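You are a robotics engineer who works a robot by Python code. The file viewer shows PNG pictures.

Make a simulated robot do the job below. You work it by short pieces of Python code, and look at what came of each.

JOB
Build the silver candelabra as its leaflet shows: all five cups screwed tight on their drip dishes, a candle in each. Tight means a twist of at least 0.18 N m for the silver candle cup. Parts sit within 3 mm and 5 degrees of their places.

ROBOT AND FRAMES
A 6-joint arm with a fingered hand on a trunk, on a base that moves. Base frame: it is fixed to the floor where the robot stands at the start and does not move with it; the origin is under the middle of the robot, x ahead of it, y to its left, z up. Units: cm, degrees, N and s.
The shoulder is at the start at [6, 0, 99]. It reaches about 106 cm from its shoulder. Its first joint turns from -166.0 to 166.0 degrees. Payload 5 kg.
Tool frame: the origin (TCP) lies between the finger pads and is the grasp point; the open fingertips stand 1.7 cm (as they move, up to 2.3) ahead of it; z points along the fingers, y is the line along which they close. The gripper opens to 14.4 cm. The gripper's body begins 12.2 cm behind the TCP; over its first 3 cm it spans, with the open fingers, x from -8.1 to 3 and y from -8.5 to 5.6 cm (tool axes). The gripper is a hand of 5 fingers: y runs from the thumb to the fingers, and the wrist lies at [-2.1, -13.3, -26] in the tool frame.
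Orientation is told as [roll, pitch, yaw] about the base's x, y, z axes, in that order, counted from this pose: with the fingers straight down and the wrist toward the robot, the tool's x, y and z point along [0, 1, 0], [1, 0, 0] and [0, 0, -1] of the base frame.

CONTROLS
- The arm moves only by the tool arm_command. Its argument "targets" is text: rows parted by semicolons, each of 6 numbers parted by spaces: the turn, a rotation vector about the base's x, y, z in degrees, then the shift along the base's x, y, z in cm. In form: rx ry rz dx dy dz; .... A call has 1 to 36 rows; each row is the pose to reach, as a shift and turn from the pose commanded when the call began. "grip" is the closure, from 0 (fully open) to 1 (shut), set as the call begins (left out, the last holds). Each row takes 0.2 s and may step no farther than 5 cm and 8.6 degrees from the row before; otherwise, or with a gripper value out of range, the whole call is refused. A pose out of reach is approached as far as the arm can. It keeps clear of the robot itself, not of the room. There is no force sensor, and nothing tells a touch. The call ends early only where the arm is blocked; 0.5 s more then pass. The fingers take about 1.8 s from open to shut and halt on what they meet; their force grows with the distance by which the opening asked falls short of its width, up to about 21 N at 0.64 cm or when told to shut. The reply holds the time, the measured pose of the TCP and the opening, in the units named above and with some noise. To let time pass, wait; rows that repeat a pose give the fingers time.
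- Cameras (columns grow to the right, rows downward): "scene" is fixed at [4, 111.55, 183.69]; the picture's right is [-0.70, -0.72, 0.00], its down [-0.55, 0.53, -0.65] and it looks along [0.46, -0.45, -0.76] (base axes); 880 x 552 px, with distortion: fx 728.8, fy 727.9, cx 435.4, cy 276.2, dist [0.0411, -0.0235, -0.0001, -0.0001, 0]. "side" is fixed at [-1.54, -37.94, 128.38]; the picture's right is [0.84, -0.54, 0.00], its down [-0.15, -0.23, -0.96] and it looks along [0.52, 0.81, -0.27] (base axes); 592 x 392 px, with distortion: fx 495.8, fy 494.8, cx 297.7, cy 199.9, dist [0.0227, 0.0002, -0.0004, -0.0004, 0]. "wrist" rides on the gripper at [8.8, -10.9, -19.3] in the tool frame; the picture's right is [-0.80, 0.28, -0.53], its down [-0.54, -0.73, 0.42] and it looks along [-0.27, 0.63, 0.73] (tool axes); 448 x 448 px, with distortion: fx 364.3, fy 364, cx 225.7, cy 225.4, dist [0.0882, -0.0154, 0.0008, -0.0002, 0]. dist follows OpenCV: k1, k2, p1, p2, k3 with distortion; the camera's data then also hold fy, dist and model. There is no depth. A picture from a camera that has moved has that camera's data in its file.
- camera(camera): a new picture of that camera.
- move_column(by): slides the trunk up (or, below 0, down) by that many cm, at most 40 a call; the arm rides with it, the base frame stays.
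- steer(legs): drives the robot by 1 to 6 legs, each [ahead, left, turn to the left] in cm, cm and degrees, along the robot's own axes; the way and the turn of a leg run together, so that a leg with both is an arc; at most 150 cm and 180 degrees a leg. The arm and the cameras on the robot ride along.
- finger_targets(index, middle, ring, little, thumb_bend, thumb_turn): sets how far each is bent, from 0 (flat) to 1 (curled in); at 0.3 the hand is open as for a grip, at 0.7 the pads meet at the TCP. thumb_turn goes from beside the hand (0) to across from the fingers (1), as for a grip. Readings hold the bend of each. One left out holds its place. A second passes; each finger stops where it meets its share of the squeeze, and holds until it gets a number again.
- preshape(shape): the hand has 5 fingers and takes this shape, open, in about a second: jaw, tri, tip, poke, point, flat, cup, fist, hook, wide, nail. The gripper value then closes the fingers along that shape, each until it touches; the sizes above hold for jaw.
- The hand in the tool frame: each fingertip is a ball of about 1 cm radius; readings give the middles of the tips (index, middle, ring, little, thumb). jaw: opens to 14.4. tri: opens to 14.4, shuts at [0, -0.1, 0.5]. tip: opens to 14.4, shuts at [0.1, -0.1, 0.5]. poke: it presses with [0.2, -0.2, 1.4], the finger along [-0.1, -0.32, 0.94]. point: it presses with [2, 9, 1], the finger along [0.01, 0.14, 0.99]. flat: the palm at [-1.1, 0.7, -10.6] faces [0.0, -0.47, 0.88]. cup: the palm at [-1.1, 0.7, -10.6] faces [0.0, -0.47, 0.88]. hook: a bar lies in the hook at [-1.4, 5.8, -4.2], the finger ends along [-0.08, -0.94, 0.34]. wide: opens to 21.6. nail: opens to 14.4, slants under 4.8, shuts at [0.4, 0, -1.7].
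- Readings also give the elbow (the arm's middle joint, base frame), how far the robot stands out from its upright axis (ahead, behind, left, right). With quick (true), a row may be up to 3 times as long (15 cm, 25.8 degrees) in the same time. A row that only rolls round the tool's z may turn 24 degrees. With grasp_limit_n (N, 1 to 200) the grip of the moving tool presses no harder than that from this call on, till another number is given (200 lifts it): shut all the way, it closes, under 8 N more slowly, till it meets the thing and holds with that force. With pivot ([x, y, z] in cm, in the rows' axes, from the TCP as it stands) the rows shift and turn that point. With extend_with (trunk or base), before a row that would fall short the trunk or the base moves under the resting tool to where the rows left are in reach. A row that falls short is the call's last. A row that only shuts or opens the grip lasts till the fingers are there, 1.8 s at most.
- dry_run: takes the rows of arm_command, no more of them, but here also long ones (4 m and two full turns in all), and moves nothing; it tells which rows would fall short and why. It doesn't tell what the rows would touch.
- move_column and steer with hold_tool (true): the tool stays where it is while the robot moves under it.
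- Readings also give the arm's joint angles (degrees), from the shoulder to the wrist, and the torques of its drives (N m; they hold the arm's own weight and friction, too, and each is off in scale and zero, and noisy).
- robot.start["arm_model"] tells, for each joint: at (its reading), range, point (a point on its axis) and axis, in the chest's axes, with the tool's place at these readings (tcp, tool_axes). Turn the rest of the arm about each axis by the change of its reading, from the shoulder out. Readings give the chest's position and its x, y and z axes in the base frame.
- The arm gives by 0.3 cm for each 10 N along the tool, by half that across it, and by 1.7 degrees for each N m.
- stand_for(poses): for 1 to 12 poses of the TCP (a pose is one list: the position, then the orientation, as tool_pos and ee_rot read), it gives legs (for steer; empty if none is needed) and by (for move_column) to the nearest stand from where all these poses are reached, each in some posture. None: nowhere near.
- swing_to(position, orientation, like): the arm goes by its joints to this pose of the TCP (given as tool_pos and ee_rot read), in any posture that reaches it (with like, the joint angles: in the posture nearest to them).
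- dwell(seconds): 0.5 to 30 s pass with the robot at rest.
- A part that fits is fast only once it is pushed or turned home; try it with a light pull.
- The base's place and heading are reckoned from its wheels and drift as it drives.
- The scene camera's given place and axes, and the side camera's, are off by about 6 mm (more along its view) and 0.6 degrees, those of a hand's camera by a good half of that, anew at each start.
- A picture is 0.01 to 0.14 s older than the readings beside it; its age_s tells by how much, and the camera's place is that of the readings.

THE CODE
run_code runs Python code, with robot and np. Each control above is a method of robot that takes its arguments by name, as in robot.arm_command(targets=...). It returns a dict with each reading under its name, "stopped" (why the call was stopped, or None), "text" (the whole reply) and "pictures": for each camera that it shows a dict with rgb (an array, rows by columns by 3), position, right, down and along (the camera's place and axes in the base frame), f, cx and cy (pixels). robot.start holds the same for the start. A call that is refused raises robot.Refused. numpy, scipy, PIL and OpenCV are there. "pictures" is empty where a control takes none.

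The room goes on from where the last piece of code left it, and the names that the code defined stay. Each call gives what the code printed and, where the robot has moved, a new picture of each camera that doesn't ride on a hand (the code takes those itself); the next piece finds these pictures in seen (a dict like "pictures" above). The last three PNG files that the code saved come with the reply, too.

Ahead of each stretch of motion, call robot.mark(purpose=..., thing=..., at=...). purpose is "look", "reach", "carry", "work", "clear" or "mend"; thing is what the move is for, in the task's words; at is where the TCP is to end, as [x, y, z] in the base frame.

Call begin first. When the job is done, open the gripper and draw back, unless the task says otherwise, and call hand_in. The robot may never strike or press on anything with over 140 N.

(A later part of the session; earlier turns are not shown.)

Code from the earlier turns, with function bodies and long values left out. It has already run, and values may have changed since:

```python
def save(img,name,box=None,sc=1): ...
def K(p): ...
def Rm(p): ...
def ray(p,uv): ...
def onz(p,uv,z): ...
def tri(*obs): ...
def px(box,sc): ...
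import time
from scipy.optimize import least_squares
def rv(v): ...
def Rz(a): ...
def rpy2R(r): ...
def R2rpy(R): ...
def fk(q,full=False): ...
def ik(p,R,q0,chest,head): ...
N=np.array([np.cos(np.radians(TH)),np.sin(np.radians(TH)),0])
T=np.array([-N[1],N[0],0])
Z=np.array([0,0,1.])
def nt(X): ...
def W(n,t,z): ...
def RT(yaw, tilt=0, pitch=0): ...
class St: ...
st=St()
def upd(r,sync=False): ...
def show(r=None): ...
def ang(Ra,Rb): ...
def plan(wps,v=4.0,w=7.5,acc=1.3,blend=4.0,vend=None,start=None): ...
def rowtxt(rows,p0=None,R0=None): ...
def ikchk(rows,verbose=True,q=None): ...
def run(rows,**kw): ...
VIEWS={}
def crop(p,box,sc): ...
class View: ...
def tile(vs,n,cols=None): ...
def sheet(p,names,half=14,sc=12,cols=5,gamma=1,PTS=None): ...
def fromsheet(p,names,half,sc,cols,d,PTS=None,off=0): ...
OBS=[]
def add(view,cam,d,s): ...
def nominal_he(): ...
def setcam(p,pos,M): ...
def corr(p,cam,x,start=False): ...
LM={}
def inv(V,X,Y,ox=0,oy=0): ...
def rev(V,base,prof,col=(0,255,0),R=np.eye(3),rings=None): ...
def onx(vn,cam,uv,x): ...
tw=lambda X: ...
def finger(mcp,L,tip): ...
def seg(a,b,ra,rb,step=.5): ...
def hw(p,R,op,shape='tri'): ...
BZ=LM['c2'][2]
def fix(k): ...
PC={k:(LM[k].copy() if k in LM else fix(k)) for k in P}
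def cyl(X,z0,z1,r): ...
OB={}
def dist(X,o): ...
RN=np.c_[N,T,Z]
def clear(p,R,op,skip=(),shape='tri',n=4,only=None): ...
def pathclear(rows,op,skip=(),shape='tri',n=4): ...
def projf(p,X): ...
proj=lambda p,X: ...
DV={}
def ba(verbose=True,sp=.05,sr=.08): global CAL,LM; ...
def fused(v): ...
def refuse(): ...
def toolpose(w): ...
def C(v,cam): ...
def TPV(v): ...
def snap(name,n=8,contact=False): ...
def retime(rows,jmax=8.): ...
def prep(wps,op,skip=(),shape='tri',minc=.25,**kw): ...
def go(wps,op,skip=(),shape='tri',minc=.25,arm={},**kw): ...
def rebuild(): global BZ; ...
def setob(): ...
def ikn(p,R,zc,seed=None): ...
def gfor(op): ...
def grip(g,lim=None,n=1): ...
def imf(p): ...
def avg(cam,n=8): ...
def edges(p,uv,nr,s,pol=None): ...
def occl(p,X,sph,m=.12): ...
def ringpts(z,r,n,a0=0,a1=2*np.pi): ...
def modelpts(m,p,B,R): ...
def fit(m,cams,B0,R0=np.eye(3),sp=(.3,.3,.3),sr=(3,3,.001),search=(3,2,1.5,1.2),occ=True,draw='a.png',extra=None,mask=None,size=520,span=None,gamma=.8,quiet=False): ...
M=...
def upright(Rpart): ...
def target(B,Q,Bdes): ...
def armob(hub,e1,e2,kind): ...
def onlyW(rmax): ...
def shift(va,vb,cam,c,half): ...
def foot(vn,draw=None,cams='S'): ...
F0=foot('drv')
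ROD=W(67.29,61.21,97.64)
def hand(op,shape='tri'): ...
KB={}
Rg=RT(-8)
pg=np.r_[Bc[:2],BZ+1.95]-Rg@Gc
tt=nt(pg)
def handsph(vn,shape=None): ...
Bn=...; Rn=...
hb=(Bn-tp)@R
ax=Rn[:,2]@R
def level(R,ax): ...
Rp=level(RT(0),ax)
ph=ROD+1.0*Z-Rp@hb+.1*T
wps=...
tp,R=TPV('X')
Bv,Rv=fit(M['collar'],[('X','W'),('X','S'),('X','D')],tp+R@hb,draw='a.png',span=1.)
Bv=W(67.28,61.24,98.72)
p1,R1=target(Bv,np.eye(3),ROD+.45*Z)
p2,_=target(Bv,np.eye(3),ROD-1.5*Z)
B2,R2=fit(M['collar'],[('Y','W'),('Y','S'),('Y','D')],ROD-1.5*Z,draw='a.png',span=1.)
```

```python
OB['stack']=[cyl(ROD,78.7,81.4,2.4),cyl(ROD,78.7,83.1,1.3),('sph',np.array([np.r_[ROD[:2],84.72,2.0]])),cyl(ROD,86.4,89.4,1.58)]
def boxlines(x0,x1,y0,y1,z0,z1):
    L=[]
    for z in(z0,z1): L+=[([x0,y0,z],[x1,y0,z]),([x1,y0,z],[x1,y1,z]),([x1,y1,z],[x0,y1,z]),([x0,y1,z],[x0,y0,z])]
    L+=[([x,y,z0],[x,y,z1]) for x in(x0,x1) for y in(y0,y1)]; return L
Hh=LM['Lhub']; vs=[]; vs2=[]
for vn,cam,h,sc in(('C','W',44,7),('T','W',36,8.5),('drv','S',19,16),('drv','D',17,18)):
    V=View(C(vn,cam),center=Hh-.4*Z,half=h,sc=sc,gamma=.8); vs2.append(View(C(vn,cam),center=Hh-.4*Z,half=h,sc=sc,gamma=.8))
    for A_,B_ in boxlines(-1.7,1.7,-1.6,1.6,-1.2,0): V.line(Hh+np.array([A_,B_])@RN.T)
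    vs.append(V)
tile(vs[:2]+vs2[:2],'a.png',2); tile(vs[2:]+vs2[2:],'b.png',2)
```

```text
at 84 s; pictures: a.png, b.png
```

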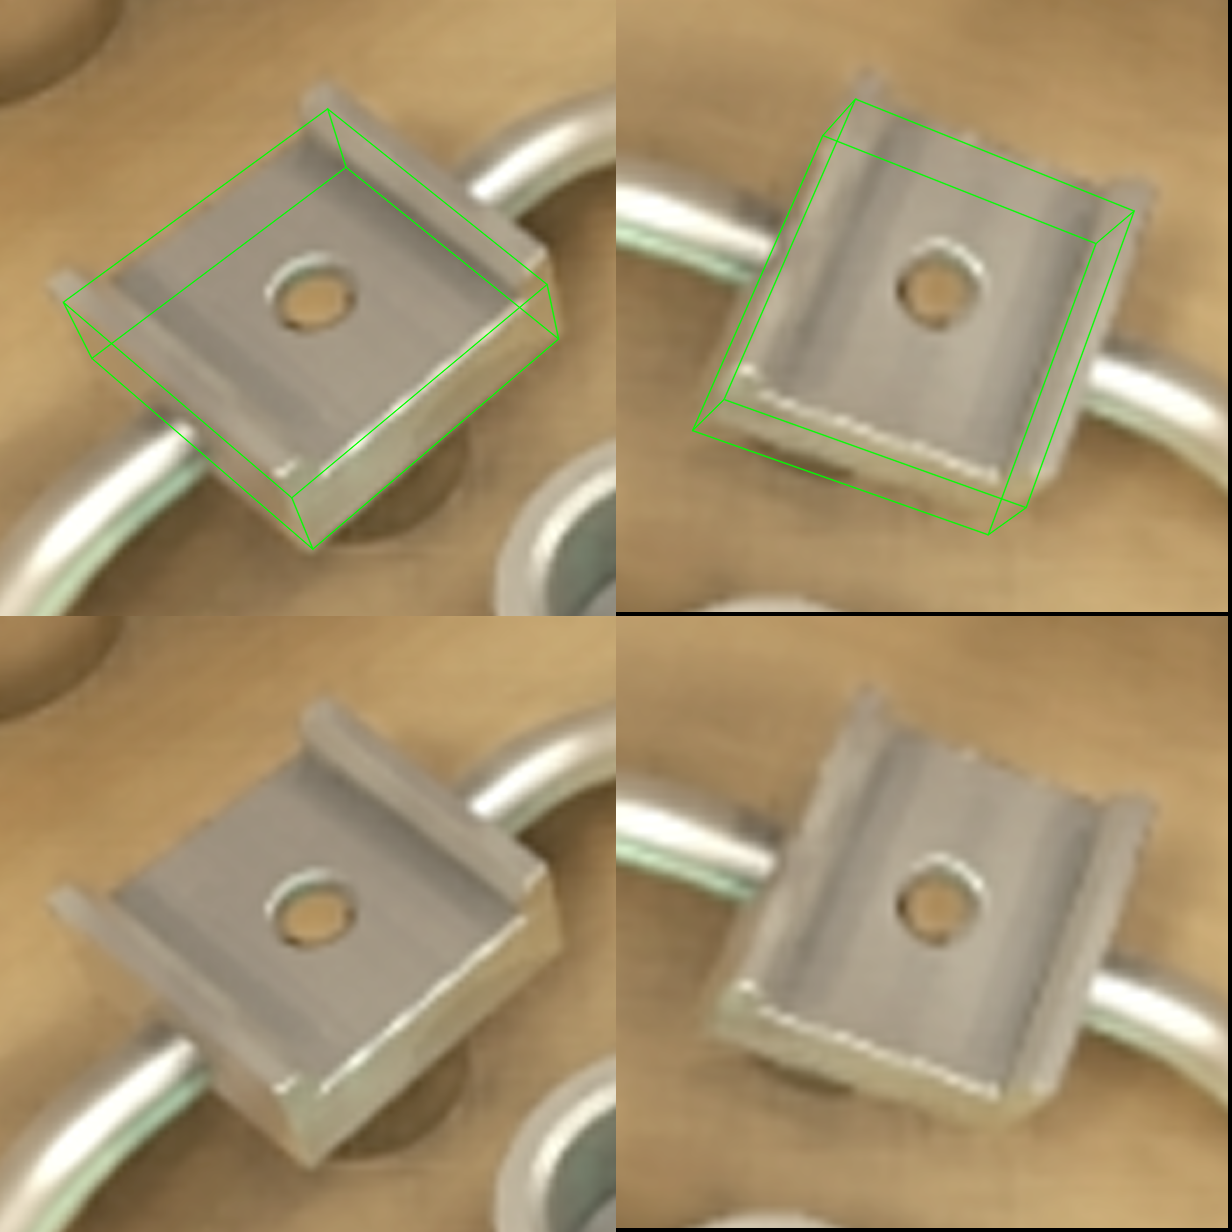

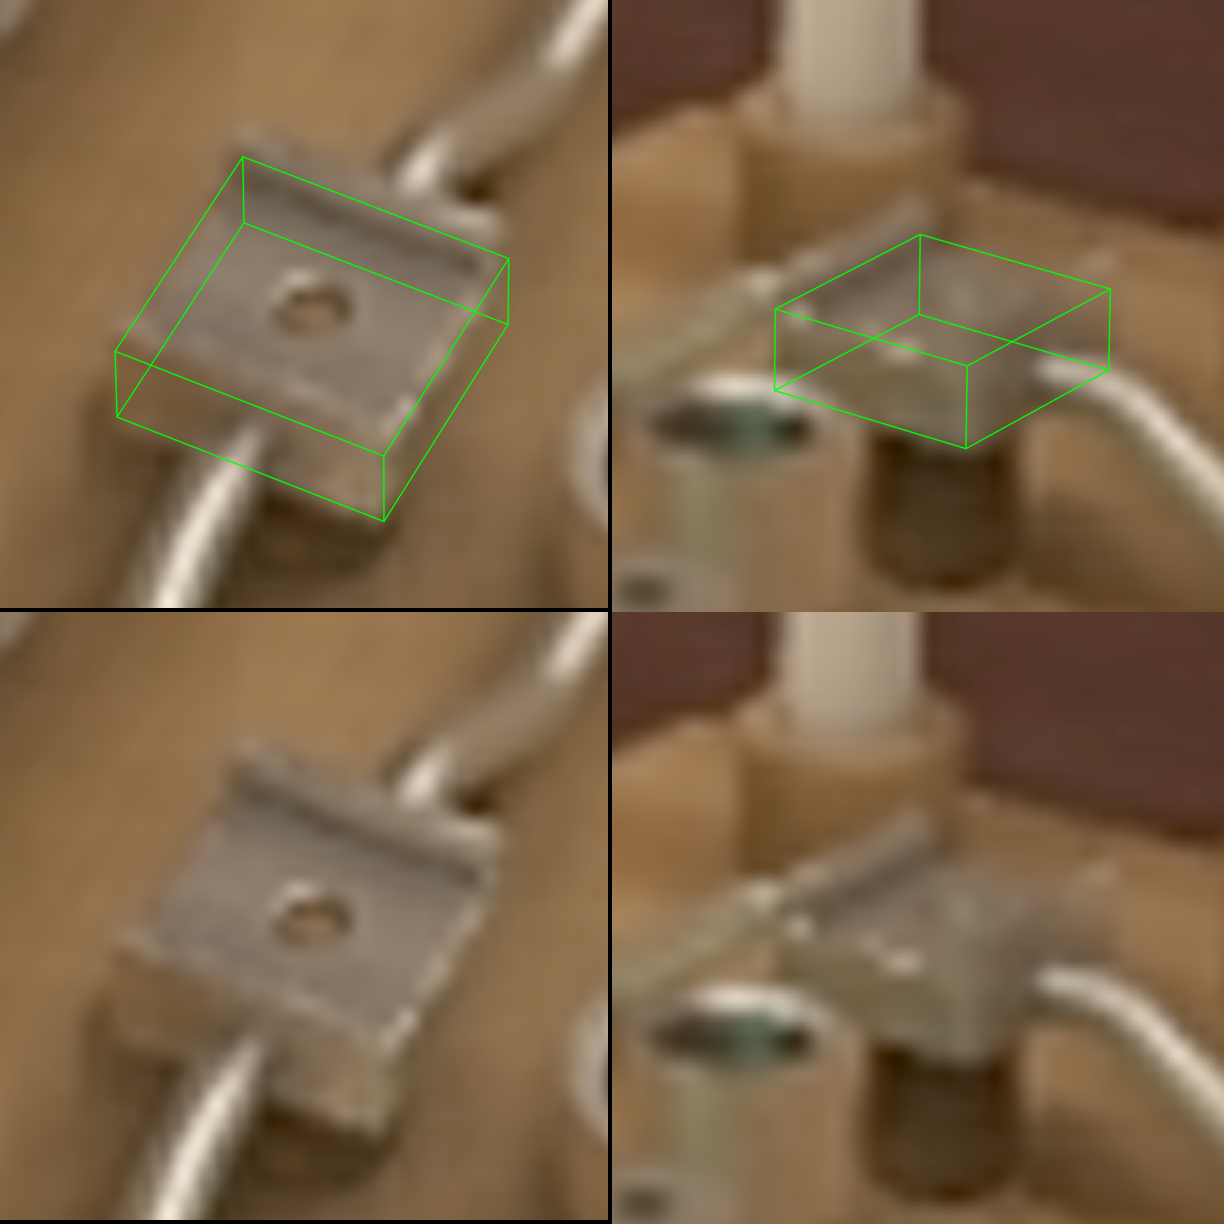

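```python
M['cup']=dict(circles=[(3.75,1.52,'all'),(3.75,1.22,'all')],hulls=[dict(prof=[(1.2,1.52),(3.75,1.52)],keep=(1.0,3.6))])
vs=[]
for k,vn,cam in(('cupA','C','W'),('cupE','C','W'),('cupD','M','W'),('cupA','T','W'),('cupC','drv','D'),('cupB','A','W')):
    X=np.r_[LM[k][:2],BZ+.05]; p=C(vn,cam); h=int(3*p['f']/np.linalg.norm(X-p['position']))
    V=View(p,center=X+2*Z,half=h,sc=260/h,gamma=.8); rev(V,X,[(0,.95),(1.25,1.52),(3.75,1.52),(3.75,1.22)]); vs.append(V)
tile(vs,'a.png',3)
Hh=W(79.04,30.06,81.02)
def armob(hub,u,kind):
    w=np.cross(Z,u); Rr=np.c_[u,w,Z]; pr=ARM[kind]['path']; L=ARM[kind]['L']; zf=ARM[kind]['zf']
    S=[seg(hub+s_*u*pr[i][0]+Z*pr[i][1],hub+s_*u*pr[i+1][0]+Z*pr[i+1][1],.42,.42,.3) for s_ in(1,-1) for i in range(len(pr)-1)]
    o=[('sph',np.vstack(S)),('box',hub-.7*Z,Rr,np.array([1.6,1.65,.7] if kind=='L' else [1.65,1.15,.7]))]
    if kind=='L': o+=[('box',hub+s_*1.42*u+.25*Z,Rr,np.array([.2,1.65,.27])) for s_ in(1,-1)]
    for s_ in(1,-1): X=hub+s_*u*L; o+=[cyl(X,hub[2]+zf-.3,hub[2]+zf,1.1),cyl(X,hub[2]+zf,hub[2]+zf+1.25,.3)]
    return o
ARM={'L':dict(L=11.5,zf=-.3,path=[(1.6,-.7),(2.9,-.7),(5.6,-2.3),(10.5,-2.7),(11.5,-2.),(11.5,-.6)]),'S':dict(L=8.05,zf=.7,path=[(1.6,-.7),(2.7,-.7),(4.5,-2.4),(7,-2.3),(8.05,-1.2),(8.05,.4)])}
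Hs=W(79.36,6.83,81.02)
def drawarm(V,hub,R,kind):
    A=ARM[kind]; tw=lambda X:hub+np.array(X)@R.T
    for s_ in(1,-1):
        V.line(tw([[s_*x,0,z] for x,z in A['path']])); V.circ(tw([s_*A['L'],0,A['zf']]),1.1,R=R); V.circ(tw([s_*A['L'],0,A['zf']+1.2]),.28,R=R)
    for A_,B_ in (boxlines(-1.6,1.6,-1.65,1.65,-1.4,0) if kind=='L' else boxlines(-1.65,1.65,-1.15,1.15,-1.4,0)): V.line(tw([A_,B_]))
    V.circ(hub,.45,R=R); return V
RA=np.c_[T,-N,Z]
vs=[]
for vn,cam,box,sc in(('C','W',(0,70,320,390),3),('drv','D',(275,230,455,330),5.3)):
    V=View(C(vn,cam),box,sc); drawarm(V,Hh,RA,'L'); drawarm(V,Hs,RA,'S'); vs.append(V)
tile(vs,'b.png',2)
V=View(C('drv','S'),(385,170,520,355),7); drawarm(V,Hh,RA,'L'); drawarm(V,Hs,RA,'S'); V.save('c.png')
OB['L']=armob(Hh,T,'L'); OB['S']=armob(Hs,T,'S')
for yaw in(-15,0,15):
  for zc in(80.4,80.7,81.):
    R=RT(yaw); p=np.r_[Hh[:2],zc+.5]; print(yaw,zc,clear(p,R,3.3,['L'],n=1),clear(p,R,4.0,['L'],n=1))
XA=np.r_[LM['cupA'][:2],BZ+.05]
for yaw in list(range(-100,-30,10))+list(range(40,110,10)):
    R=RT(yaw); p=XA+3.5*Z-R@[0,-.2,0]; print(yaw,ikn(p,R,83.3)[3:].round(),clear(p,R,4.0,['cupA'],n=2))
```

```text
-15 80.4 [(-0.4, 'cupA', 'thumbtip')] [(-0.62, 'cupA', 'thumbtip')]
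-15 80.7 [(-0.26, 'cupA', 'thumbtip')] [(-0.43, 'cupA', 'thumbtip')]
-15 81.0 [(-0.09, 'cupA', 'thumbtip')] [(-0.35, 'cupA', 'thumbtip')]
0 80.4 [(-0.68, 'cupA', 'thumbtip')] [(-0.88, 'cupA', 'thumbtip')]
0 80.7 [(-0.47, 'cupA', 'thumbtip')] [(-0.74, 'cupA', 'thumbtip')]
0 81.0 [(-0.32, 'cupA', 'thumbtip')] [(-0.6, 'cupA', 'thumbtip')]
15 80.4 [(-0.47, 'cupA', 'thumbtip')] [(-0.71, 'cupA', 'thumbtip')]
15 80.7 [(-0.32, 'cupA', 'thumbtip')] [(-0.51, 'cupA', 'thumbtip')]
15 81.0 [(-0.15, 'cupA', 'thumbtip')] [(-0.42, 'cupA', 'thumbtip')]
-100 [ 78. -69. 106.  78.] [(1.48, 'peg2', 'middletip'), (2.03, 'L', 'thumbtip')]
-90 [ 84. -67.  96.  76.] [(1.5, 'peg2', 'middletip'), (1.81, 'L', 'indextip')]
-80 [ 89. -64.  87.  72.] [(1.24, 'L', 'indextip'), (1.72, 'peg2', 'middletip')]
-70 [ 94. -62.  77.  68.] [(0.65, 'L', 'indextip'), (2.04, 'peg2', 'middletip')]
-60 [ 98. -58.  68.  63.] [(0.06, 'L', 'indextip'), (2.13, 'board', 'indextip')]
-50 [102. -54.  59.  56.] [(-0.49, 'L', 'indextip'), (2.13, 'board', 'indextip')]
-40 [104. -47.  51.  46.] [(-1.03, 'L', 'indextip'), (2.13, 'board', 'indextip')]
40 [ 93.  20.  66. -94.] [(-1.35, 'L', 'middletip'), (2.13, 'board', 'indextip')]
50 [  88.   18.   75. -106.] [(-0.81, 'L', 'middle'), (2.02, 'peg2', 'thumbtip')]
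60 [  83.   14.   84. -116.] [(-0.27, 'L', 'middletip'), (1.9, 'peg2', 'thumbtip')]
70 [  77.   10.   94. -127.] [(0.32, 'L', 'middletip'), (1.92, 'peg2', 'thumbtip')]
80 [  71.    4.  103. -137.] [(0.92, 'L', 'middletip'), (2.08, 'peg2', 'thumbtip')]
90 [  65.   -2.  113. -148.] [(1.52, 'L', 'middletip'), (2.13, 'board', 'indextip')]
100 [  58.  -10.  124. -160.] [(2.1, 'L', 'middletip'), (2.13, 'board', 'indextip')]
at 84 s; pictures: a.png, b.png, c.png
```

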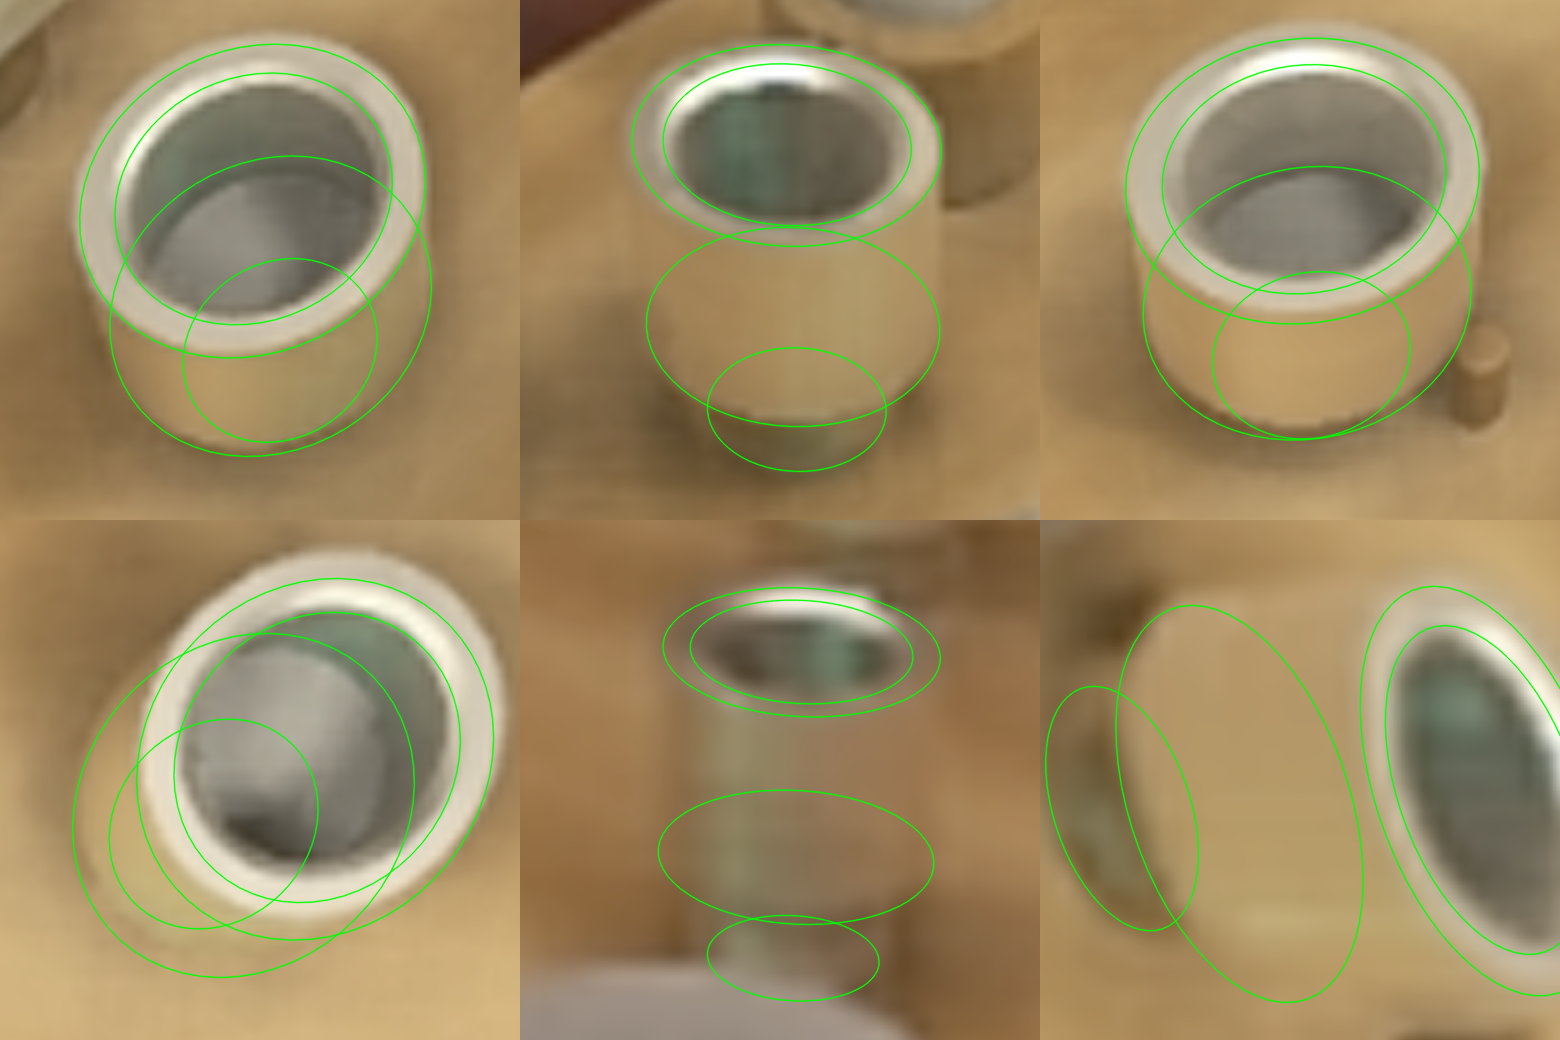

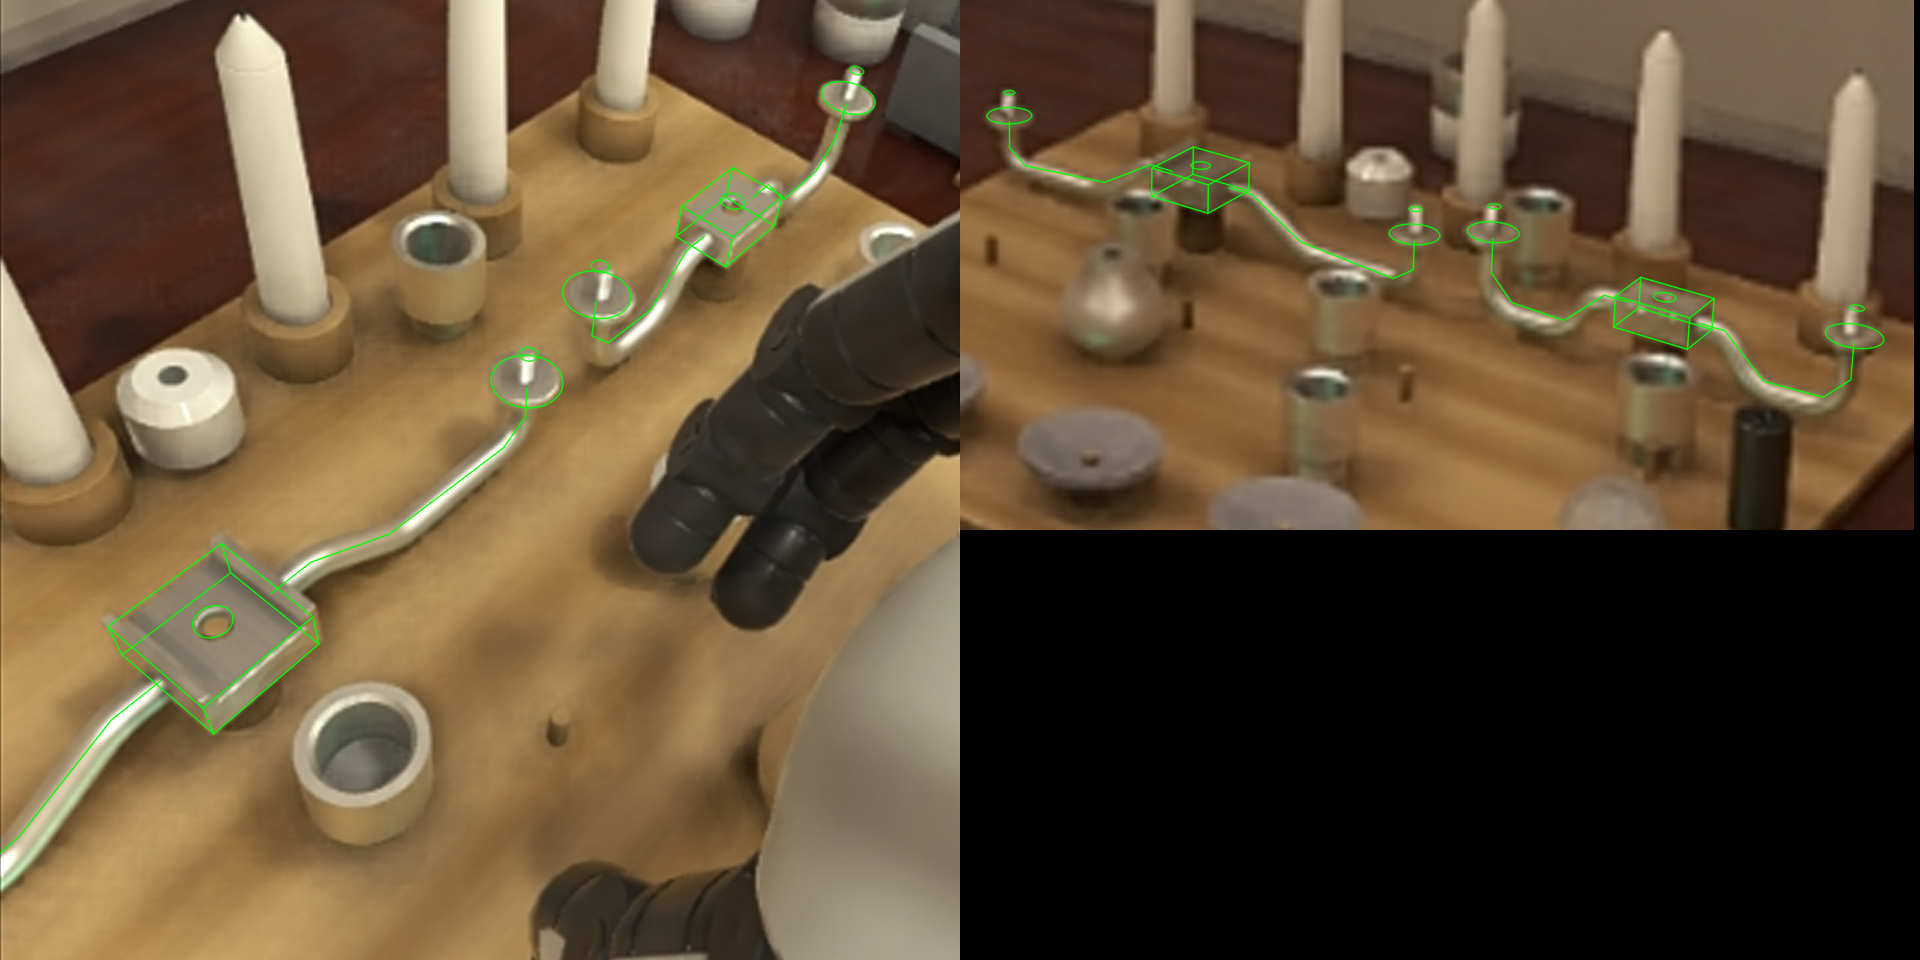

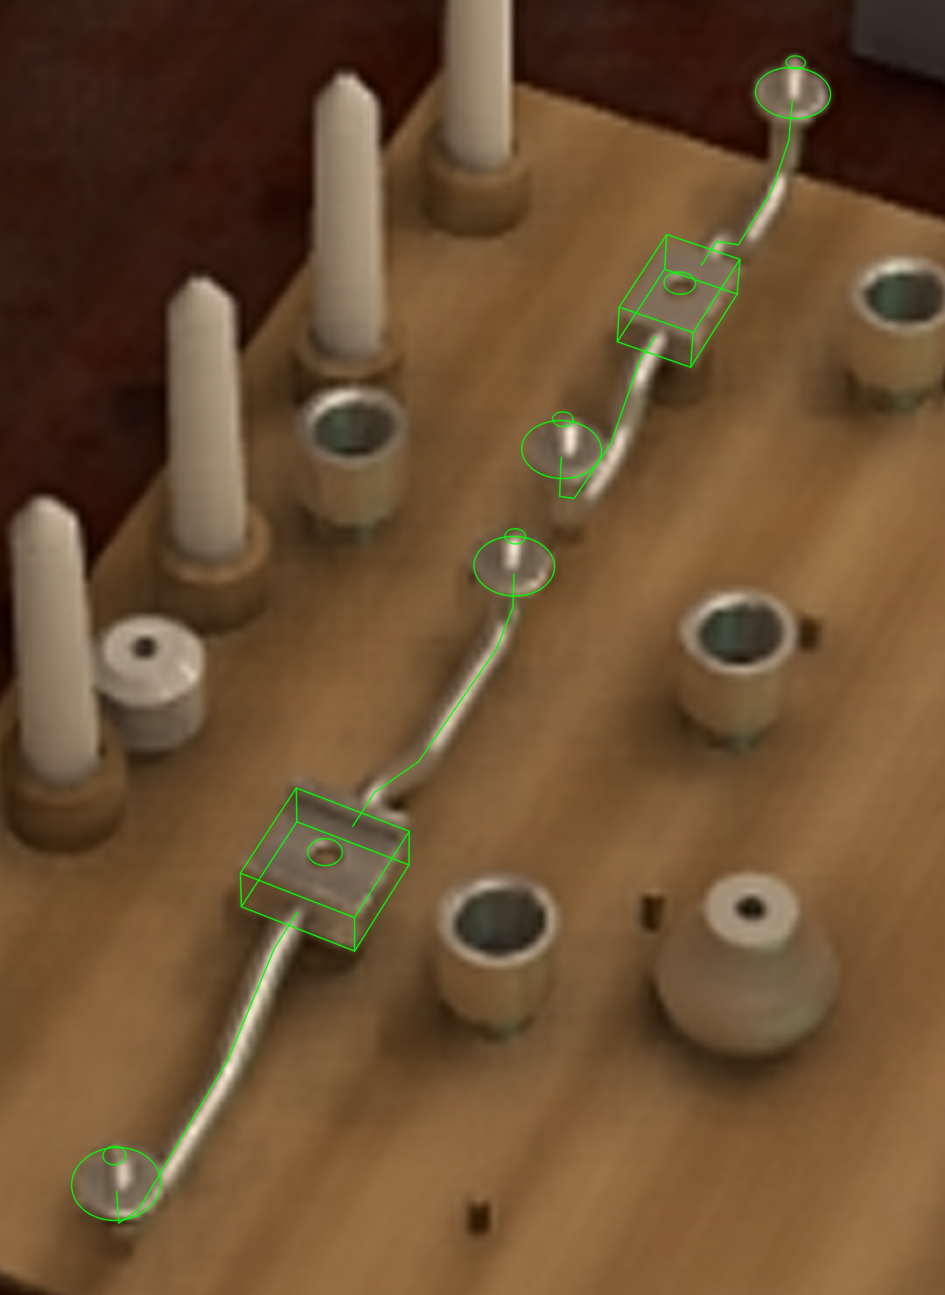

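```python
M['cup']=dict(circles=[(3.85,1.53,'all'),(3.62,1.05,'far',1)],hulls=[dict(prof=[(1.3,1.5),(3.85,1.53)],keep=(1.0,3.7))])
def obs2d(vn,cam,m,X,search=(4,2.5,1.5,1.2),extra=None,R0=np.eye(3),minn=25,occ=True):
    """2D shift fit of model m with origin X; returns the pixel of its origin"""
    p=C(vn,cam); f_,p_=handsph(vn); sph=f_ if cam=='W' else np.vstack([f_,p_])
    if cam=='W':
        tp,R=TPV(vn); H,l=hand(5); k=l=='palm'; sph=np.vstack([sph,np.c_[tp+H[k,:3]@R.T,H[k,3]]])
    if not occ: sph=np.zeros((0,4))
    if extra is not None: sph=np.vstack([sph,extra])
    if ((X-p['position'])@p['along'])<5: return None
    c=proj(p,X); h,w_=p['rgb'].shape[:2]
    if not(5<c[0]<w_-5 and 5<c[1]<h-5): return None
    L,n,po=modelpts(m,p,X,R0); n0=len(L); P3=X+L@R0.T; k=~occl(p,P3,sph,.25)
    if k.sum()<.6*n0: return None
    uv=projf(p,P3[k]); n=n[k]; po=po[k]; x=np.zeros(3)
    for s in search:
        u=uv+x[:2]; off,w=edges(p,u,n,s if cam=='W' else s*.55,po); e=u+n*off[:,None]
        so=least_squares(lambda y:np.r_[w*(((uv+y[:2]-e)*n).sum(1)+y[2])/.5,y[2]/.3,y[:2]/5],x,loss='soft_l1',f_scale=.5); x=so.x
    r=np.abs(((uv+x[:2]-e)*n).sum(1)+x[2]); good=(w*(r<.5)).sum()
    if good<.45*n0: return None
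    return c+x[:2],x,good/n0
RIM=dict(circles=[(0,1.53,'all')]); 
OBS=[o for o in OBS if not o[2].startswith('cup')]
for k in'ABCDE': LM['cup'+k][2]=BZ+3.9
allv=[k for k in VIEWS if k not in('start',)]
for vn in allv:
    out=[]
    for k in'ABCDE':
        for cam in('W',)+(('S',) if vn=='drv' else ()):
            o=obs2d(vn,cam,RIM,LM['cup'+k])
            if o: OBS.append((vn,cam,'cup'+k,o[0],.35 if cam=='W' else .15)); out.append((k,cam,o[1].round(1).tolist()))
    if out: print(vn,out)
FL=dict(circles=[(0,1.1,'all')]); DR=dict(circles=[(0,2.9,'all')])
ua=Rz(.7)@T
for nme,X in(('fLa',Hh+11.5*ua-.3*Z),('fLb',Hh-11.5*ua-.3*Z),('fSa',Hs+8*ua+.7*Z),('fSb',Hs-8*ua+.7*Z)): LM[nme]=X
for k in'12345': LM['r'+k]=np.r_[LM['d'+k][:2],BZ+2.4]
V=[View(C(vn,cam),center=LM[k],half=h,sc=260/h).circ(LM[k],2.9).circ(LM[k]-.8*Z,.36) for vn,cam,k,h in(('B','W','r1',44),('drv','S','r1',20),('drv','D','r5',18))]; tile(V,'a.png')
```

```text
drv [('A', 'S', [-0.3, 0.1, -0.1]), ('B', 'S', [-0.1, 0.2, -0.0]), ('C', 'S', [-0.0, 0.5, -0.0]), ('D', 'S', [0.0, 0.1, -0.1]), ('E', 'S', [0.3, 0.2, -0.3])]
B [('A', 'W', [0.4, -0.9, 0.1])]
C [('A', 'W', [-0.3, -0.5, 0.1])]
E [('A', 'W', [2.0, -0.4, 0.1]), ('B', 'W', [0.6, 0.4, 0.1]), ('E', 'W', [0.7, -0.2, -0.6])]
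F [('A', 'W', [-0.3, -0.9, 0.1]), ('E', 'W', [-1.2, 0.4, 0.1])]
G [('A', 'W', [0.8, -0.8, 0.1]), ('B', 'W', [0.1, -0.1, 0.1])]
H [('E', 'W', [-0.8, -0.7, 0.1])]
I [('A', 'W', [1.0, -1.0, 0.1]), ('E', 'W', [-0.2, 0.2, 0.0])]
M [('D', 'W', [0.4, -1.2, 0.1])]
N [('D', 'W', [0.2, -1.6, 0.1])]
O [('D', 'W', [0.2, -0.7, 0.1])]
T [('A', 'W', [0.5, -2.6, 0.1])]
at 84 s; pictures: a.png
```

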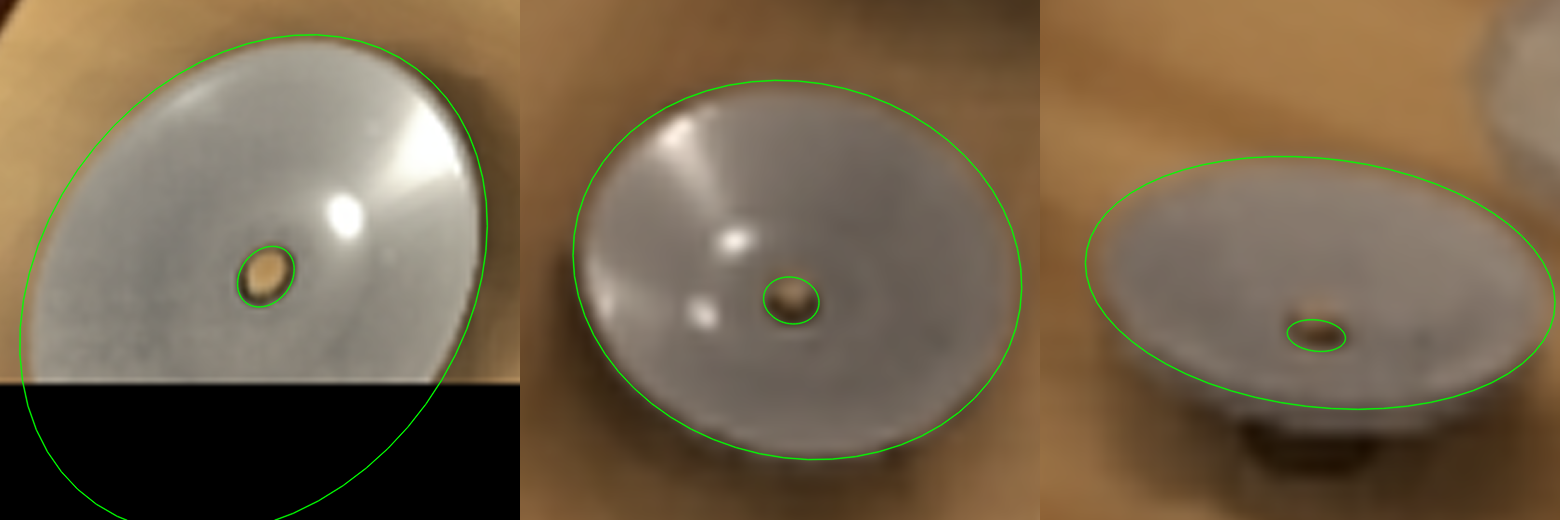

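```python
DR=dict(circles=[(0,2.8,'far'),(0,2.8,'near')]); 
for k in'12345': LM['r'+k][2]=BZ+2.36
def addobs(vn,cams,name,m,sig={'W':.35,'S':.15,'D':.2},**kw):
    out=[]
    for cam in cams:
        o=obs2d(vn,cam,m,LM[name],**kw)
        if o: OBS.append((vn,cam,name,o[0],sig[cam])); out.append((vn,cam,name,o[1].round(1).tolist()))
    return out
for vn in allv:
    out=[]
    for k in('fLa','fLb','fSa','fSb'): out+=addobs(vn,'WSD' if vn=='drv' else 'W',k,FL,sig={'W':.6,'S':.4,'D':.4},search=(3,2,1.2))
    for k in'12345': out+=addobs(vn,'WS' if vn=='drv' else 'W','r'+k,DR,sig={'W':.5,'S':.25,'D':.4})
    if out: print([o[:] for o in out])
# held or static parts seen by all three cameras
def cen(m,z): 
    return dict(circles=[(c[0]-z,)+tuple(c[1:]) for c in m.get('circles',[])],hulls=[dict(h,prof=[(a_-z,b_) for a_,b_ in h['prof']],keep=tuple(np.array(h.get('keep',(-99,99)))-z),cover=[[(a_-z,b_) for a_,b_ in cv] for cv in h.get('cover',[])]) for h in m.get('hulls',[])])
for vn,part,zc,zb in(('K','vase',2.5,96.1),('L','vase',2.5,79.16),('Q','ball',1.7,96.15),('R','ball',1.7,83.02),('X','collar',2,98.72),('Y','collar',2,96.08),('Z','collar',2,86.4)):
    LM['h'+vn]=np.r_[ROD[:2],zb+zc]; m=cen(M[part],zc)
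    if part=='ball': m['circles']=[]
    print(addobs(vn,'WSD','h'+vn,m,sig={'W':.4,'S':.2,'D':.3}))
for k in('U','T'): print(addobs(k,'W','collar',dict(circles=[(0,.39,'all',1)])))
V=View(C('S','W'),center=ROD,half=14,sc=20).ticks(5).circ(ROD,.22); V.save('a.png')
cnt={}
for o in OBS: cnt.setdefault(o[2],set()).add((o[0],o[1]))
OBS=[o for o in OBS if len(cnt[o[2]])>1]
SAME=[['c1','c2','c3'],['d1','d2','d3','d4','d5'],['cupA','cupB','cupC','cupD','cupE'],['k1','k2','k3','k4','k5']]
print({k:len(v) for k,v in cnt.items()})
```

```text
[('drv', 'S', 'fLa', [-0.1, -0.5, -0.1]), ('drv', 'D', 'fLa', [0.4, 0.4, 0.2]), ('drv', 'S', 'fLb', [0.5, 0.2, -0.1]), ('drv', 'D', 'fLb', [-0.0, 0.2, 0.3]), ('drv', 'S', 'fSa', [0.6, 0.3, -0.1]), ('drv', 'D', 'fSa', [-0.5, -0.0, 0.2]), ('drv', 'S', 'fSb', [0.2, 0.2, 0.1]), ('drv', 'D', 'fSb', [-0.7, -0.3, 0.1]), ('drv', 'S', 'r1', [0.2, 0.1, -0.0]), ('drv', 'S', 'r2', [0.2, -0.0, -0.1]), ('drv', 'S', 'r3', [-0.1, 0.2, -0.1]), ('drv', 'S', 'r4', [0.2, 0.2, -0.0]), ('drv', 'S', 'r5', [-0.1, -0.0, -0.1])]
[('B', 'W', 'fLa', [0.9, -0.8, 0.2]), ('B', 'W', 'r1', [0.1, -0.2, -0.1])]
[('C', 'W', 'fLb', [0.6, -0.1, -0.3]), ('C', 'W', 'fSa', [0.7, 0.2, -0.1]), ('C', 'W', 'fSb', [0.4, 0.2, 0.2])]
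[('E', 'W', 'fLb', [1.3, 0.1, 0.0]), ('E', 'W', 'fSa', [1.1, 0.5, 0.0])]
[('F', 'W', 'fLb', [-0.4, -0.6, 0.1]), ('F', 'W', 'fSa', [-0.3, -0.0, 0.1]), ('F', 'W', 'fSb', [-0.3, 0.3, 0.3])]
[('G', 'W', 'fLb', [0.5, -0.2, 0.0]), ('G', 'W', 'fSa', [0.7, 0.3, -0.1])]
[('H', 'W', 'fLb', [-0.2, -1.8, 0.0]), ('H', 'W', 'fSa', [-0.2, -1.3, 0.1]), ('H', 'W', 'fSb', [0.1, -0.9, 0.2])]
[('I', 'W', 'fLb', [0.7, -0.5, 0.0]), ('I', 'W', 'fSa', [0.4, 0.0, 0.1]), ('I', 'W', 'fSb', [0.6, 0.2, 0.3])]
[('M', 'W', 'fSb', [0.7, 0.3, 0.1])]
[('N', 'W', 'fSb', [0.6, -0.6, 0.1])]
[('O', 'W', 'fSb', [0.6, 0.6, 0.0])]
[('T', 'W', 'fLb', [0.0, -0.9, -0.2])]
[('K', 'W', 'hK', [1.5, 0.6, 0.0]), ('K', 'S', 'hK', [0.6, -0.3, -0.1]), ('K', 'D', 'hK', [0.1, -0.1, -0.0])]
[('L', 'W', 'hL', [-0.6, 0.6, -0.1]), ('L', 'S', 'hL', [0.3, 0.2, -0.1]), ('L', 'D', 'hL', [-0.2, 0.2, 0.0])]
[('Q', 'S', 'hQ', [-0.1, 0.0, 0.0]), ('Q', 'D', 'hQ', [0.1, 0.4, -0.2])]
[('R', 'W', 'hR', [0.8, 1.8, 0.1]), ('R', 'S', 'hR', [0.6, -0.4, -0.1]), ('R', 'D', 'hR', [0.2, 0.1, -0.2])]
[('X', 'W', 'hX', [-1.4, -0.6, 0.2]), ('X', 'S', 'hX', [0.1, -0.1, 0.1]), ('X', 'D', 'hX', [0.2, -0.1, 0.1])]
[('Y', 'W', 'hY', [-1.6, -0.3, 0.2]), ('Y', 'S', 'hY', [0.3, -0.5, 0.1]), ('Y', 'D', 'hY', [0.4, 0.2, -0.0])]
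[('Z', 'D', 'hZ', [0.0, -0.0, -0.0])]
[('U', 'W', 'collar', [-0.2, -1.8, 0.0])]
[('T', 'W', 'collar', [-0.1, -1.3, -0.1])]
{'rodtop': 4, 'rodbot': 4, 'c1': 5, 'c2': 3, 'c3': 2, 'd1': 4, 'd2': 3, 'd3': 2, 'd4': 2, 'd5': 2, 'vase': 5, 'collar': 6, 'sleeve': 2, 'Lhub': 2, 'Shub': 2, 'peg1': 2, 'k3': 4, 'k4': 4, 'k5': 4, 'k1': 3, 'k2': 2, 'cupA': 8, 'cupB': 3, 'cupC': 1, 'cupD': 4, 'cupE': 5, 'fLa': 3, 'fLb': 9, 'fSa': 8, 'fSb': 9, 'r1': 2, 'r2': 1, 'r3': 1, 'r4': 1, 'r5': 1, 'hK': 3, 'hL': 3, 'hQ': 2, 'hR': 3, 'hX': 3, 'hY': 3, 'hZ': 1}
at 84 s; pictures: a.png
```

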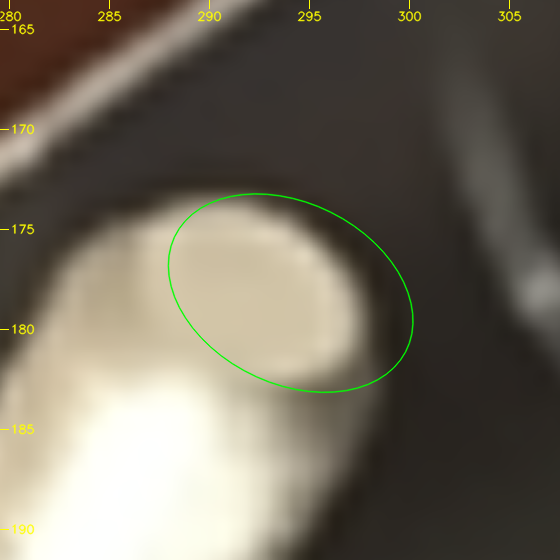

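```python
add('S','W',dict(rodtop=(291.8,178.0)),.5)
SAME[2]=['cupA','cupB','cupD','cupE']
for k in('F','H','I','N','O','L','R','K','Q','Y','Z'): VIEWS[k]['contact']=False
HEc,HEM=nominal_he(); print(HEc); refuse()
t0=time.time(); ba(verbose=False,sp=.05,sr=.07); print(time.time()-t0,CAL)
for k in sorted(LM): print(k,nt(LM[k]),end=' | ')
print(); print({k:v.round(2).tolist() for k,v in DV.items()})
```

```text
[  8.72 -10.92 -19.2 ]
19.917133331298828 [-0.64  0.49  0.52  0.16  0.07  0.51  0.24 -0.26 -0.15 -0.03 -0.07  0.47  0.02  0.3   0.13  0.05  0.04  0.11  0.01  0.16  0.2 ]
Lhub [79.06 30.11 80.9 ] | Shub [79.44  6.76 80.7 ] | c1 [90.87 43.18 76.9 ] | c2 [53.05 42.74 76.9 ] | c3 [53.51 -3.17 76.89] | collar [87.04 25.2  79.98] | cupA [74.14 29.96 80.76] | cupB [72.55 18.14 80.77] | cupC [64.31 13.9  80.88] | cupD [73.48  4.22 80.77] | cupE [85.32 15.88 80.78] | d1 [57.2  37.39 78.54] | d2 [57.32 28.64 78.54] | d3 [57.42 19.77 78.54] | d4 [57.57 10.98 78.54] | d5 [57.69  2.17 78.54] | fLa [79.01 41.53 80.61] | fLb [79.18 18.57 80.71] | fSa [79.2  14.88 81.73] | fSb [79.39 -1.12 81.73] | hK [67.21 61.2  98.59] | hL [67.2  61.28 81.56] | hQ [67.29 61.25 97.73] | hR [67.21 61.17 84.64] | hX [ 67.25  61.27 100.69] | hY [67.27 61.19 98.  ] | hZ [67.29 61.21 88.4 ] | k1 [87.49 37.79 89.23] | k2 [87.53 28.98 89.23] | k3 [87.68 20.21 89.22] | k4 [87.79 11.4  89.23] | k5 [87.83  2.63 89.23] | peg1 [71.56 36.48 78.2 ] | r1 [57.2  37.39 79.27] | r2 [57.33 28.66 79.34] | r3 [57.42 19.8  79.34] | r4 [57.55 11.03 79.34] | r5 [57.64  2.24 79.34] | rodbot [67.25 61.27 78.78] | rodtop [67.25 61.27 97.61] | sleeve [71.15 -1.15 81.48] | vase [68.3  27.04 81.2 ] | 
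{'A': [0.03, 0.07, -0.0, 0.03, 0.01, 0.03], 'B': [-0.04, 0.05, -0.05, -0.0, 0.03, 0.0], 'C': [0.03, -0.04, 0.02, -0.01, -0.01, 0.0], 'drv': [-0.01, -0.01, -0.01, 0.01, 0.02, -0.02], 'start': [0.0, 0.0, 0.03, -0.04, -0.08, 0.0], 'E': [0.03, 0.08, 0.0, 0.01, 0.04, 0.01], 'F': [-0.0, -0.04, 0.02, -0.0, -0.02, -0.03], 'G': [0.01, 0.02, -0.0, 0.01, -0.0, 0.0], 'H': [-0.03, -0.02, -0.05, 0.01, 0.02, -0.01], 'I': [-0.01, 0.02, -0.0, 0.0, 0.01, -0.0], 'K': [-0.03, 0.02, -0.01, -0.0, -0.0, -0.0], 'L': [-0.01, 0.01, -0.0, -0.0, -0.0, -0.0], 'M': [-0.01, 0.01, -0.0, -0.0, -0.0, 0.0], 'N': [0.0, -0.0, 0.0, 0.0, 0.0, 0.0], 'O': [0.01, -0.01, 0.01, 0.0, -0.0, -0.0], 'R': [0.01, 0.0, 0.01, 0.0, -0.0, -0.0], 'S': [0.0, -0.01, 0.0, 0.0, 0.0, 0.0], 'T': [-0.03, -0.03, -0.0, -0.01, 0.01, 0.01], 'U': [-0.0, -0.01, -0.0, -0.0, 0.0, -0.0], 'X': [0.02, -0.02, 0.02, -0.0, -0.0, -0.0], 'Y': [0.02, -0.06, 0.02, -0.0, -0.0, -0.0]}
at 84 s; pictures: none, as the robot has not moved
```

```python
rebuild(); BZ=76.93
ROD=W(67.25,61.26,97.61); F0=foot('drv')
CUP={}
for k,cams in(('A',[('C','W'),('T','W')]),('B',[('E','W')]),('C',[]),('D',[('M','W')]),('E',[('C','W')])):
    CUP[k],_=fit(M['cup'],cams+[('drv','S'),('drv','D')],np.r_[LM['cup'+k][:2],BZ],sp=(.3,.3,.03),sr=(.01,.01,.001),draw=None); OB['cup'+k]=[cyl(CUP[k],BZ,BZ+3.88,1.53)]
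for k in'12345':
    cams=[('drv','S'),('drv','D')]+([('C','W')] if k in'345' else [('T','W')])
    KB[k],_=fit(M['candle'],cams,np.r_[PC['k'+k][:2],BZ+.05],sp=(.3,.3,.03),sr=(.2,.2,.001),draw=None)
    OB['k'+k]=[cyl(KB[k],BZ,BZ+2.25,1.7),('sph',np.vstack([seg(KB[k],KB[k]+11*Z,1.05,.87,.3),seg(KB[k]+11*Z,KB[k]+12.2*Z,.75,.2,.3)]))]
    OB['d'+k]=[cyl(LM['d'+k],BZ+1.3,BZ+2.4,2.82)]
Hh=np.r_[((LM['fLa']+LM['fLb'])/2)[:2],80.96]; Hs=np.r_[((LM['fSa']+LM['fSb'])/2)[:2],80.98]; print(nt(Hh),nt(Hs))
uL=LM['fLa']-LM['fLb']; uL[2]=0; print(np.linalg.norm(uL)/2); uL/=np.linalg.norm(uL); uS=LM['fSa']-LM['fSb']; uS[2]=0; print(np.linalg.norm(uS)/2); uS/=np.linalg.norm(uS); print(nt(uL)*57.3,nt(uS)*57.3)
ARM['S']['L']=8.0; ARM['S']['path']=[(1.6,-.7),(2.7,-.7),(4.4,-2.5),(7,-2.6),(8,-1.4),(8,.4)]
OB['L']=armob(Hh,uL,'L'); OB['S']=armob(Hs,uS,'S'); OB['sleeve']=[cyl(LM['sleeve'],BZ,BZ+4.6,1.05)]
OB['board']=[('box',W(72,20,BZ-1),RN,np.array([19,23.2,1]))]
OB['rod']=[cyl(ROD,BZ,ROD[2],.35),cyl(ROD,BZ-1,BZ+.9,7.5),cyl(ROD,BZ-1,BZ+1.8,2.5)]
Gcup=np.array([0,-.25,.55])
Rg=RT(-75); pg=CUP['A']+2.9*Z-Rg@Gcup
wps=[(st.pc+1.5*Z-4*T,st.Rc,1.5),(W(69,48,91),RT(-20)),(pg+6*Z,Rg),(pg+3*Z,Rg,1.5)]
rows,ok=prep(wps,5.2,minc=.3,v=4.,acc=1.0,blend=4)
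if ok:
    robot.mark(purpose='clear',thing='silver collar of the stem',at=list(wps[0][0]))
    grip(gfor(5.3))
```

```text
fit ntz [67.08 61.47 77.  ] axis(n,t deg) [ 0. -0.] yaw 0.0 sd [0.03 0.02 0.   0.   0.   0.  ] bias [-0.1] npts [84]
fit ntz [74.14 29.98 76.97] axis(n,t deg) [-0.  0.] yaw 0.0 sd [0.01 0.01 0.03 0.01 0.01 0.  ] bias [ 0.32  0.25  0.02 -0.05] npts [186, 151, 77, 57]
fit ntz [72.55 18.14 76.95] axis(n,t deg) [-0.  0.] yaw 0.0 sd [0.02 0.01 0.03 0.01 0.01 0.  ] bias [ 0.23 -0.   -0.09] npts [128, 73, 62]
fit ntz [64.33 13.93 76.97] axis(n,t deg) [0. 0.] yaw 0.0 sd [0.03 0.03 0.03 0.01 0.01 0.  ] bias [ 0.02 -0.3 ] npts [71, 62]
fit ntz [73.48  4.22 76.96] axis(n,t deg) [-0.  0.] yaw -0.0 sd [0.02 0.01 0.03 0.01 0.01 0.  ] bias [ 0.36 -0.04 -0.09] npts [205, 71, 67]
fit ntz [85.38 15.88 76.96] axis(n,t deg) [ 0. -0.] yaw 0.0 sd [0.03 0.02 0.03 0.01 0.01 0.  ] bias [ 0.05  0.04 -0.09] npts [140, 73, 62]
fit ntz [87.5  37.73 77.03] axis(n,t deg) [0.11 0.05] yaw -0.0 sd [0.03 0.02 0.05 0.16 0.23 0.  ] bias [ 0.07 -0.02  0.28] npts [59, 55, 112]
fit ntz [87.6  28.96 76.99] axis(n,t deg) [0.02 0.  ] yaw 0.0 sd [0.03 0.02 0.04 0.14 0.19 0.  ] bias [ 0.14 -0.    0.29] npts [59, 58, 105]
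fit ntz [87.69 20.18 77.01] axis(n,t deg) [ 0.02 -0.03] yaw -0.0 sd [0.03 0.02 0.04 0.13 0.19 0.  ] bias [0.14 0.01 0.26] npts [59, 59, 154]
fit ntz [87.75 11.38 77.  ] axis(n,t deg) [0.17 0.08] yaw -0.0 sd [0.04 0.03 0.04 0.21 0.29 0.  ] bias [0.04 0.03 0.25] npts [59, 62, 144]
fit ntz [87.88  2.59 76.99] axis(n,t deg) [0.02 0.04] yaw -0.0 sd [0.03 0.03 0.03 0.17 0.17 0.  ] bias [0.03 0.04 0.21] npts [57, 64, 137]
[79.09 30.05 80.96] [79.29  6.88 80.98]
11.481792859875002
7.998659131810796
[-0.42 57.3   0.  ] [-0.7 57.3  0. ]
rows 18 qmin [-50.    -6.     0.    85.93 -64.07  52.32  24.86] qmax [-24.91  16.43   0.   106.05 -38.27  88.81  66.27] maxstep 5.3 err 0.01
  clear [(0.24, 'stack', 'indextip', 1), (1.52, 'rod', 'indextip', 1), (1.68, 'L', 'indextip', 17), (1.96, 'cupA', 'thumbtip', 17)]
  NOT OK
at 84 s; pictures: none, as the robot has not moved
```

```python
rows,ok=prep(wps,6.0,minc=.3,v=4.,acc=1.0,blend=4)
if ok:
    robot.mark(purpose='clear',thing='silver collar of the stem',at=list(wps[0][0]))
    grip(gfor(6.1))
    t=np.array(st.r['fingertips'])
    if t[0,1]>3.7 and t[1,1]>3.7 and t[4,1]<-3.5:
        robot.mark(purpose='reach',thing='silver candle cup in front of the long arm',at=list(pg))
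        run(rows)
        v=snap('a1'); fit(M['cup'],[('a1','W')],CUP['A'],sp=(.3,.3,.02),sr=(.01,.01,.001),draw='a.png',span=2,size=800)
```

```text
rows 18 qmin [-50.    -6.     0.    85.93 -64.07  52.32  24.86] qmax [-24.91  16.43   0.   106.05 -38.27  88.81  66.27] maxstep 5.3 err 0.01
  clear [(0.63, 'stack', 'indextip', 1), (1.66, 'rod', 'palm', 0), (1.92, 'L', 'indextip', 17), (2.24, 'cupA', 'thumbtip', 17)]
  OK
t 86.3 stopped None ntz [66.36 61.38 89.02] err [-0.01 -0.05  0.03] rot err [ 0.24  0.21 -0.08] open 6.11 bend [0.53, 0.53, 0.95, 0.96, 0.53, 1.0]
  tips [[1.23, 4.18, 0.6], [-1.29, 3.98, 0.57], [-3.47, -1.09, -7.79], [-5.09, -1.15, -8.62], [-0.04, -4.19, 0.39]]
  q [-50.0, -3.4, 0.0, 105.1, -40.7, 52.6, 30.0] tau [0.62, -18.44, -0.1, -20.48, -1.09, -1.52, 0.3]
t 90.5 stopped None ntz [74.11 29.57 83.4 ] err [-0.09 -0.17 -0.02] rot err [ 0.15 -0.17  0.1 ] open 6.08 bend [0.53, 0.53, 0.95, 0.96, 0.53, 1.0]
  tips [[1.23, 4.18, 0.6], [-1.14, 4.08, 0.68], [-3.47, -0.92, -7.83], [-5.09, -1.15, -8.62], [-0.04, -4.19, 0.39]]
  q [-24.4, 15.8, 0.0, 88.9, -62.9, 85.0, 66.0] tau [0.59, -24.81, -0.07, -18.38, -2.16, -0.57, 0.34]
fit ntz [74.17 30.11 76.97] axis(n,t deg) [0. 0.] yaw 0.0 sd [0.01 0.01 0.02 0.01 0.01 0.  ] bias [0.37] npts [209]
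at 90 s; pictures: scene, side, a.png
```

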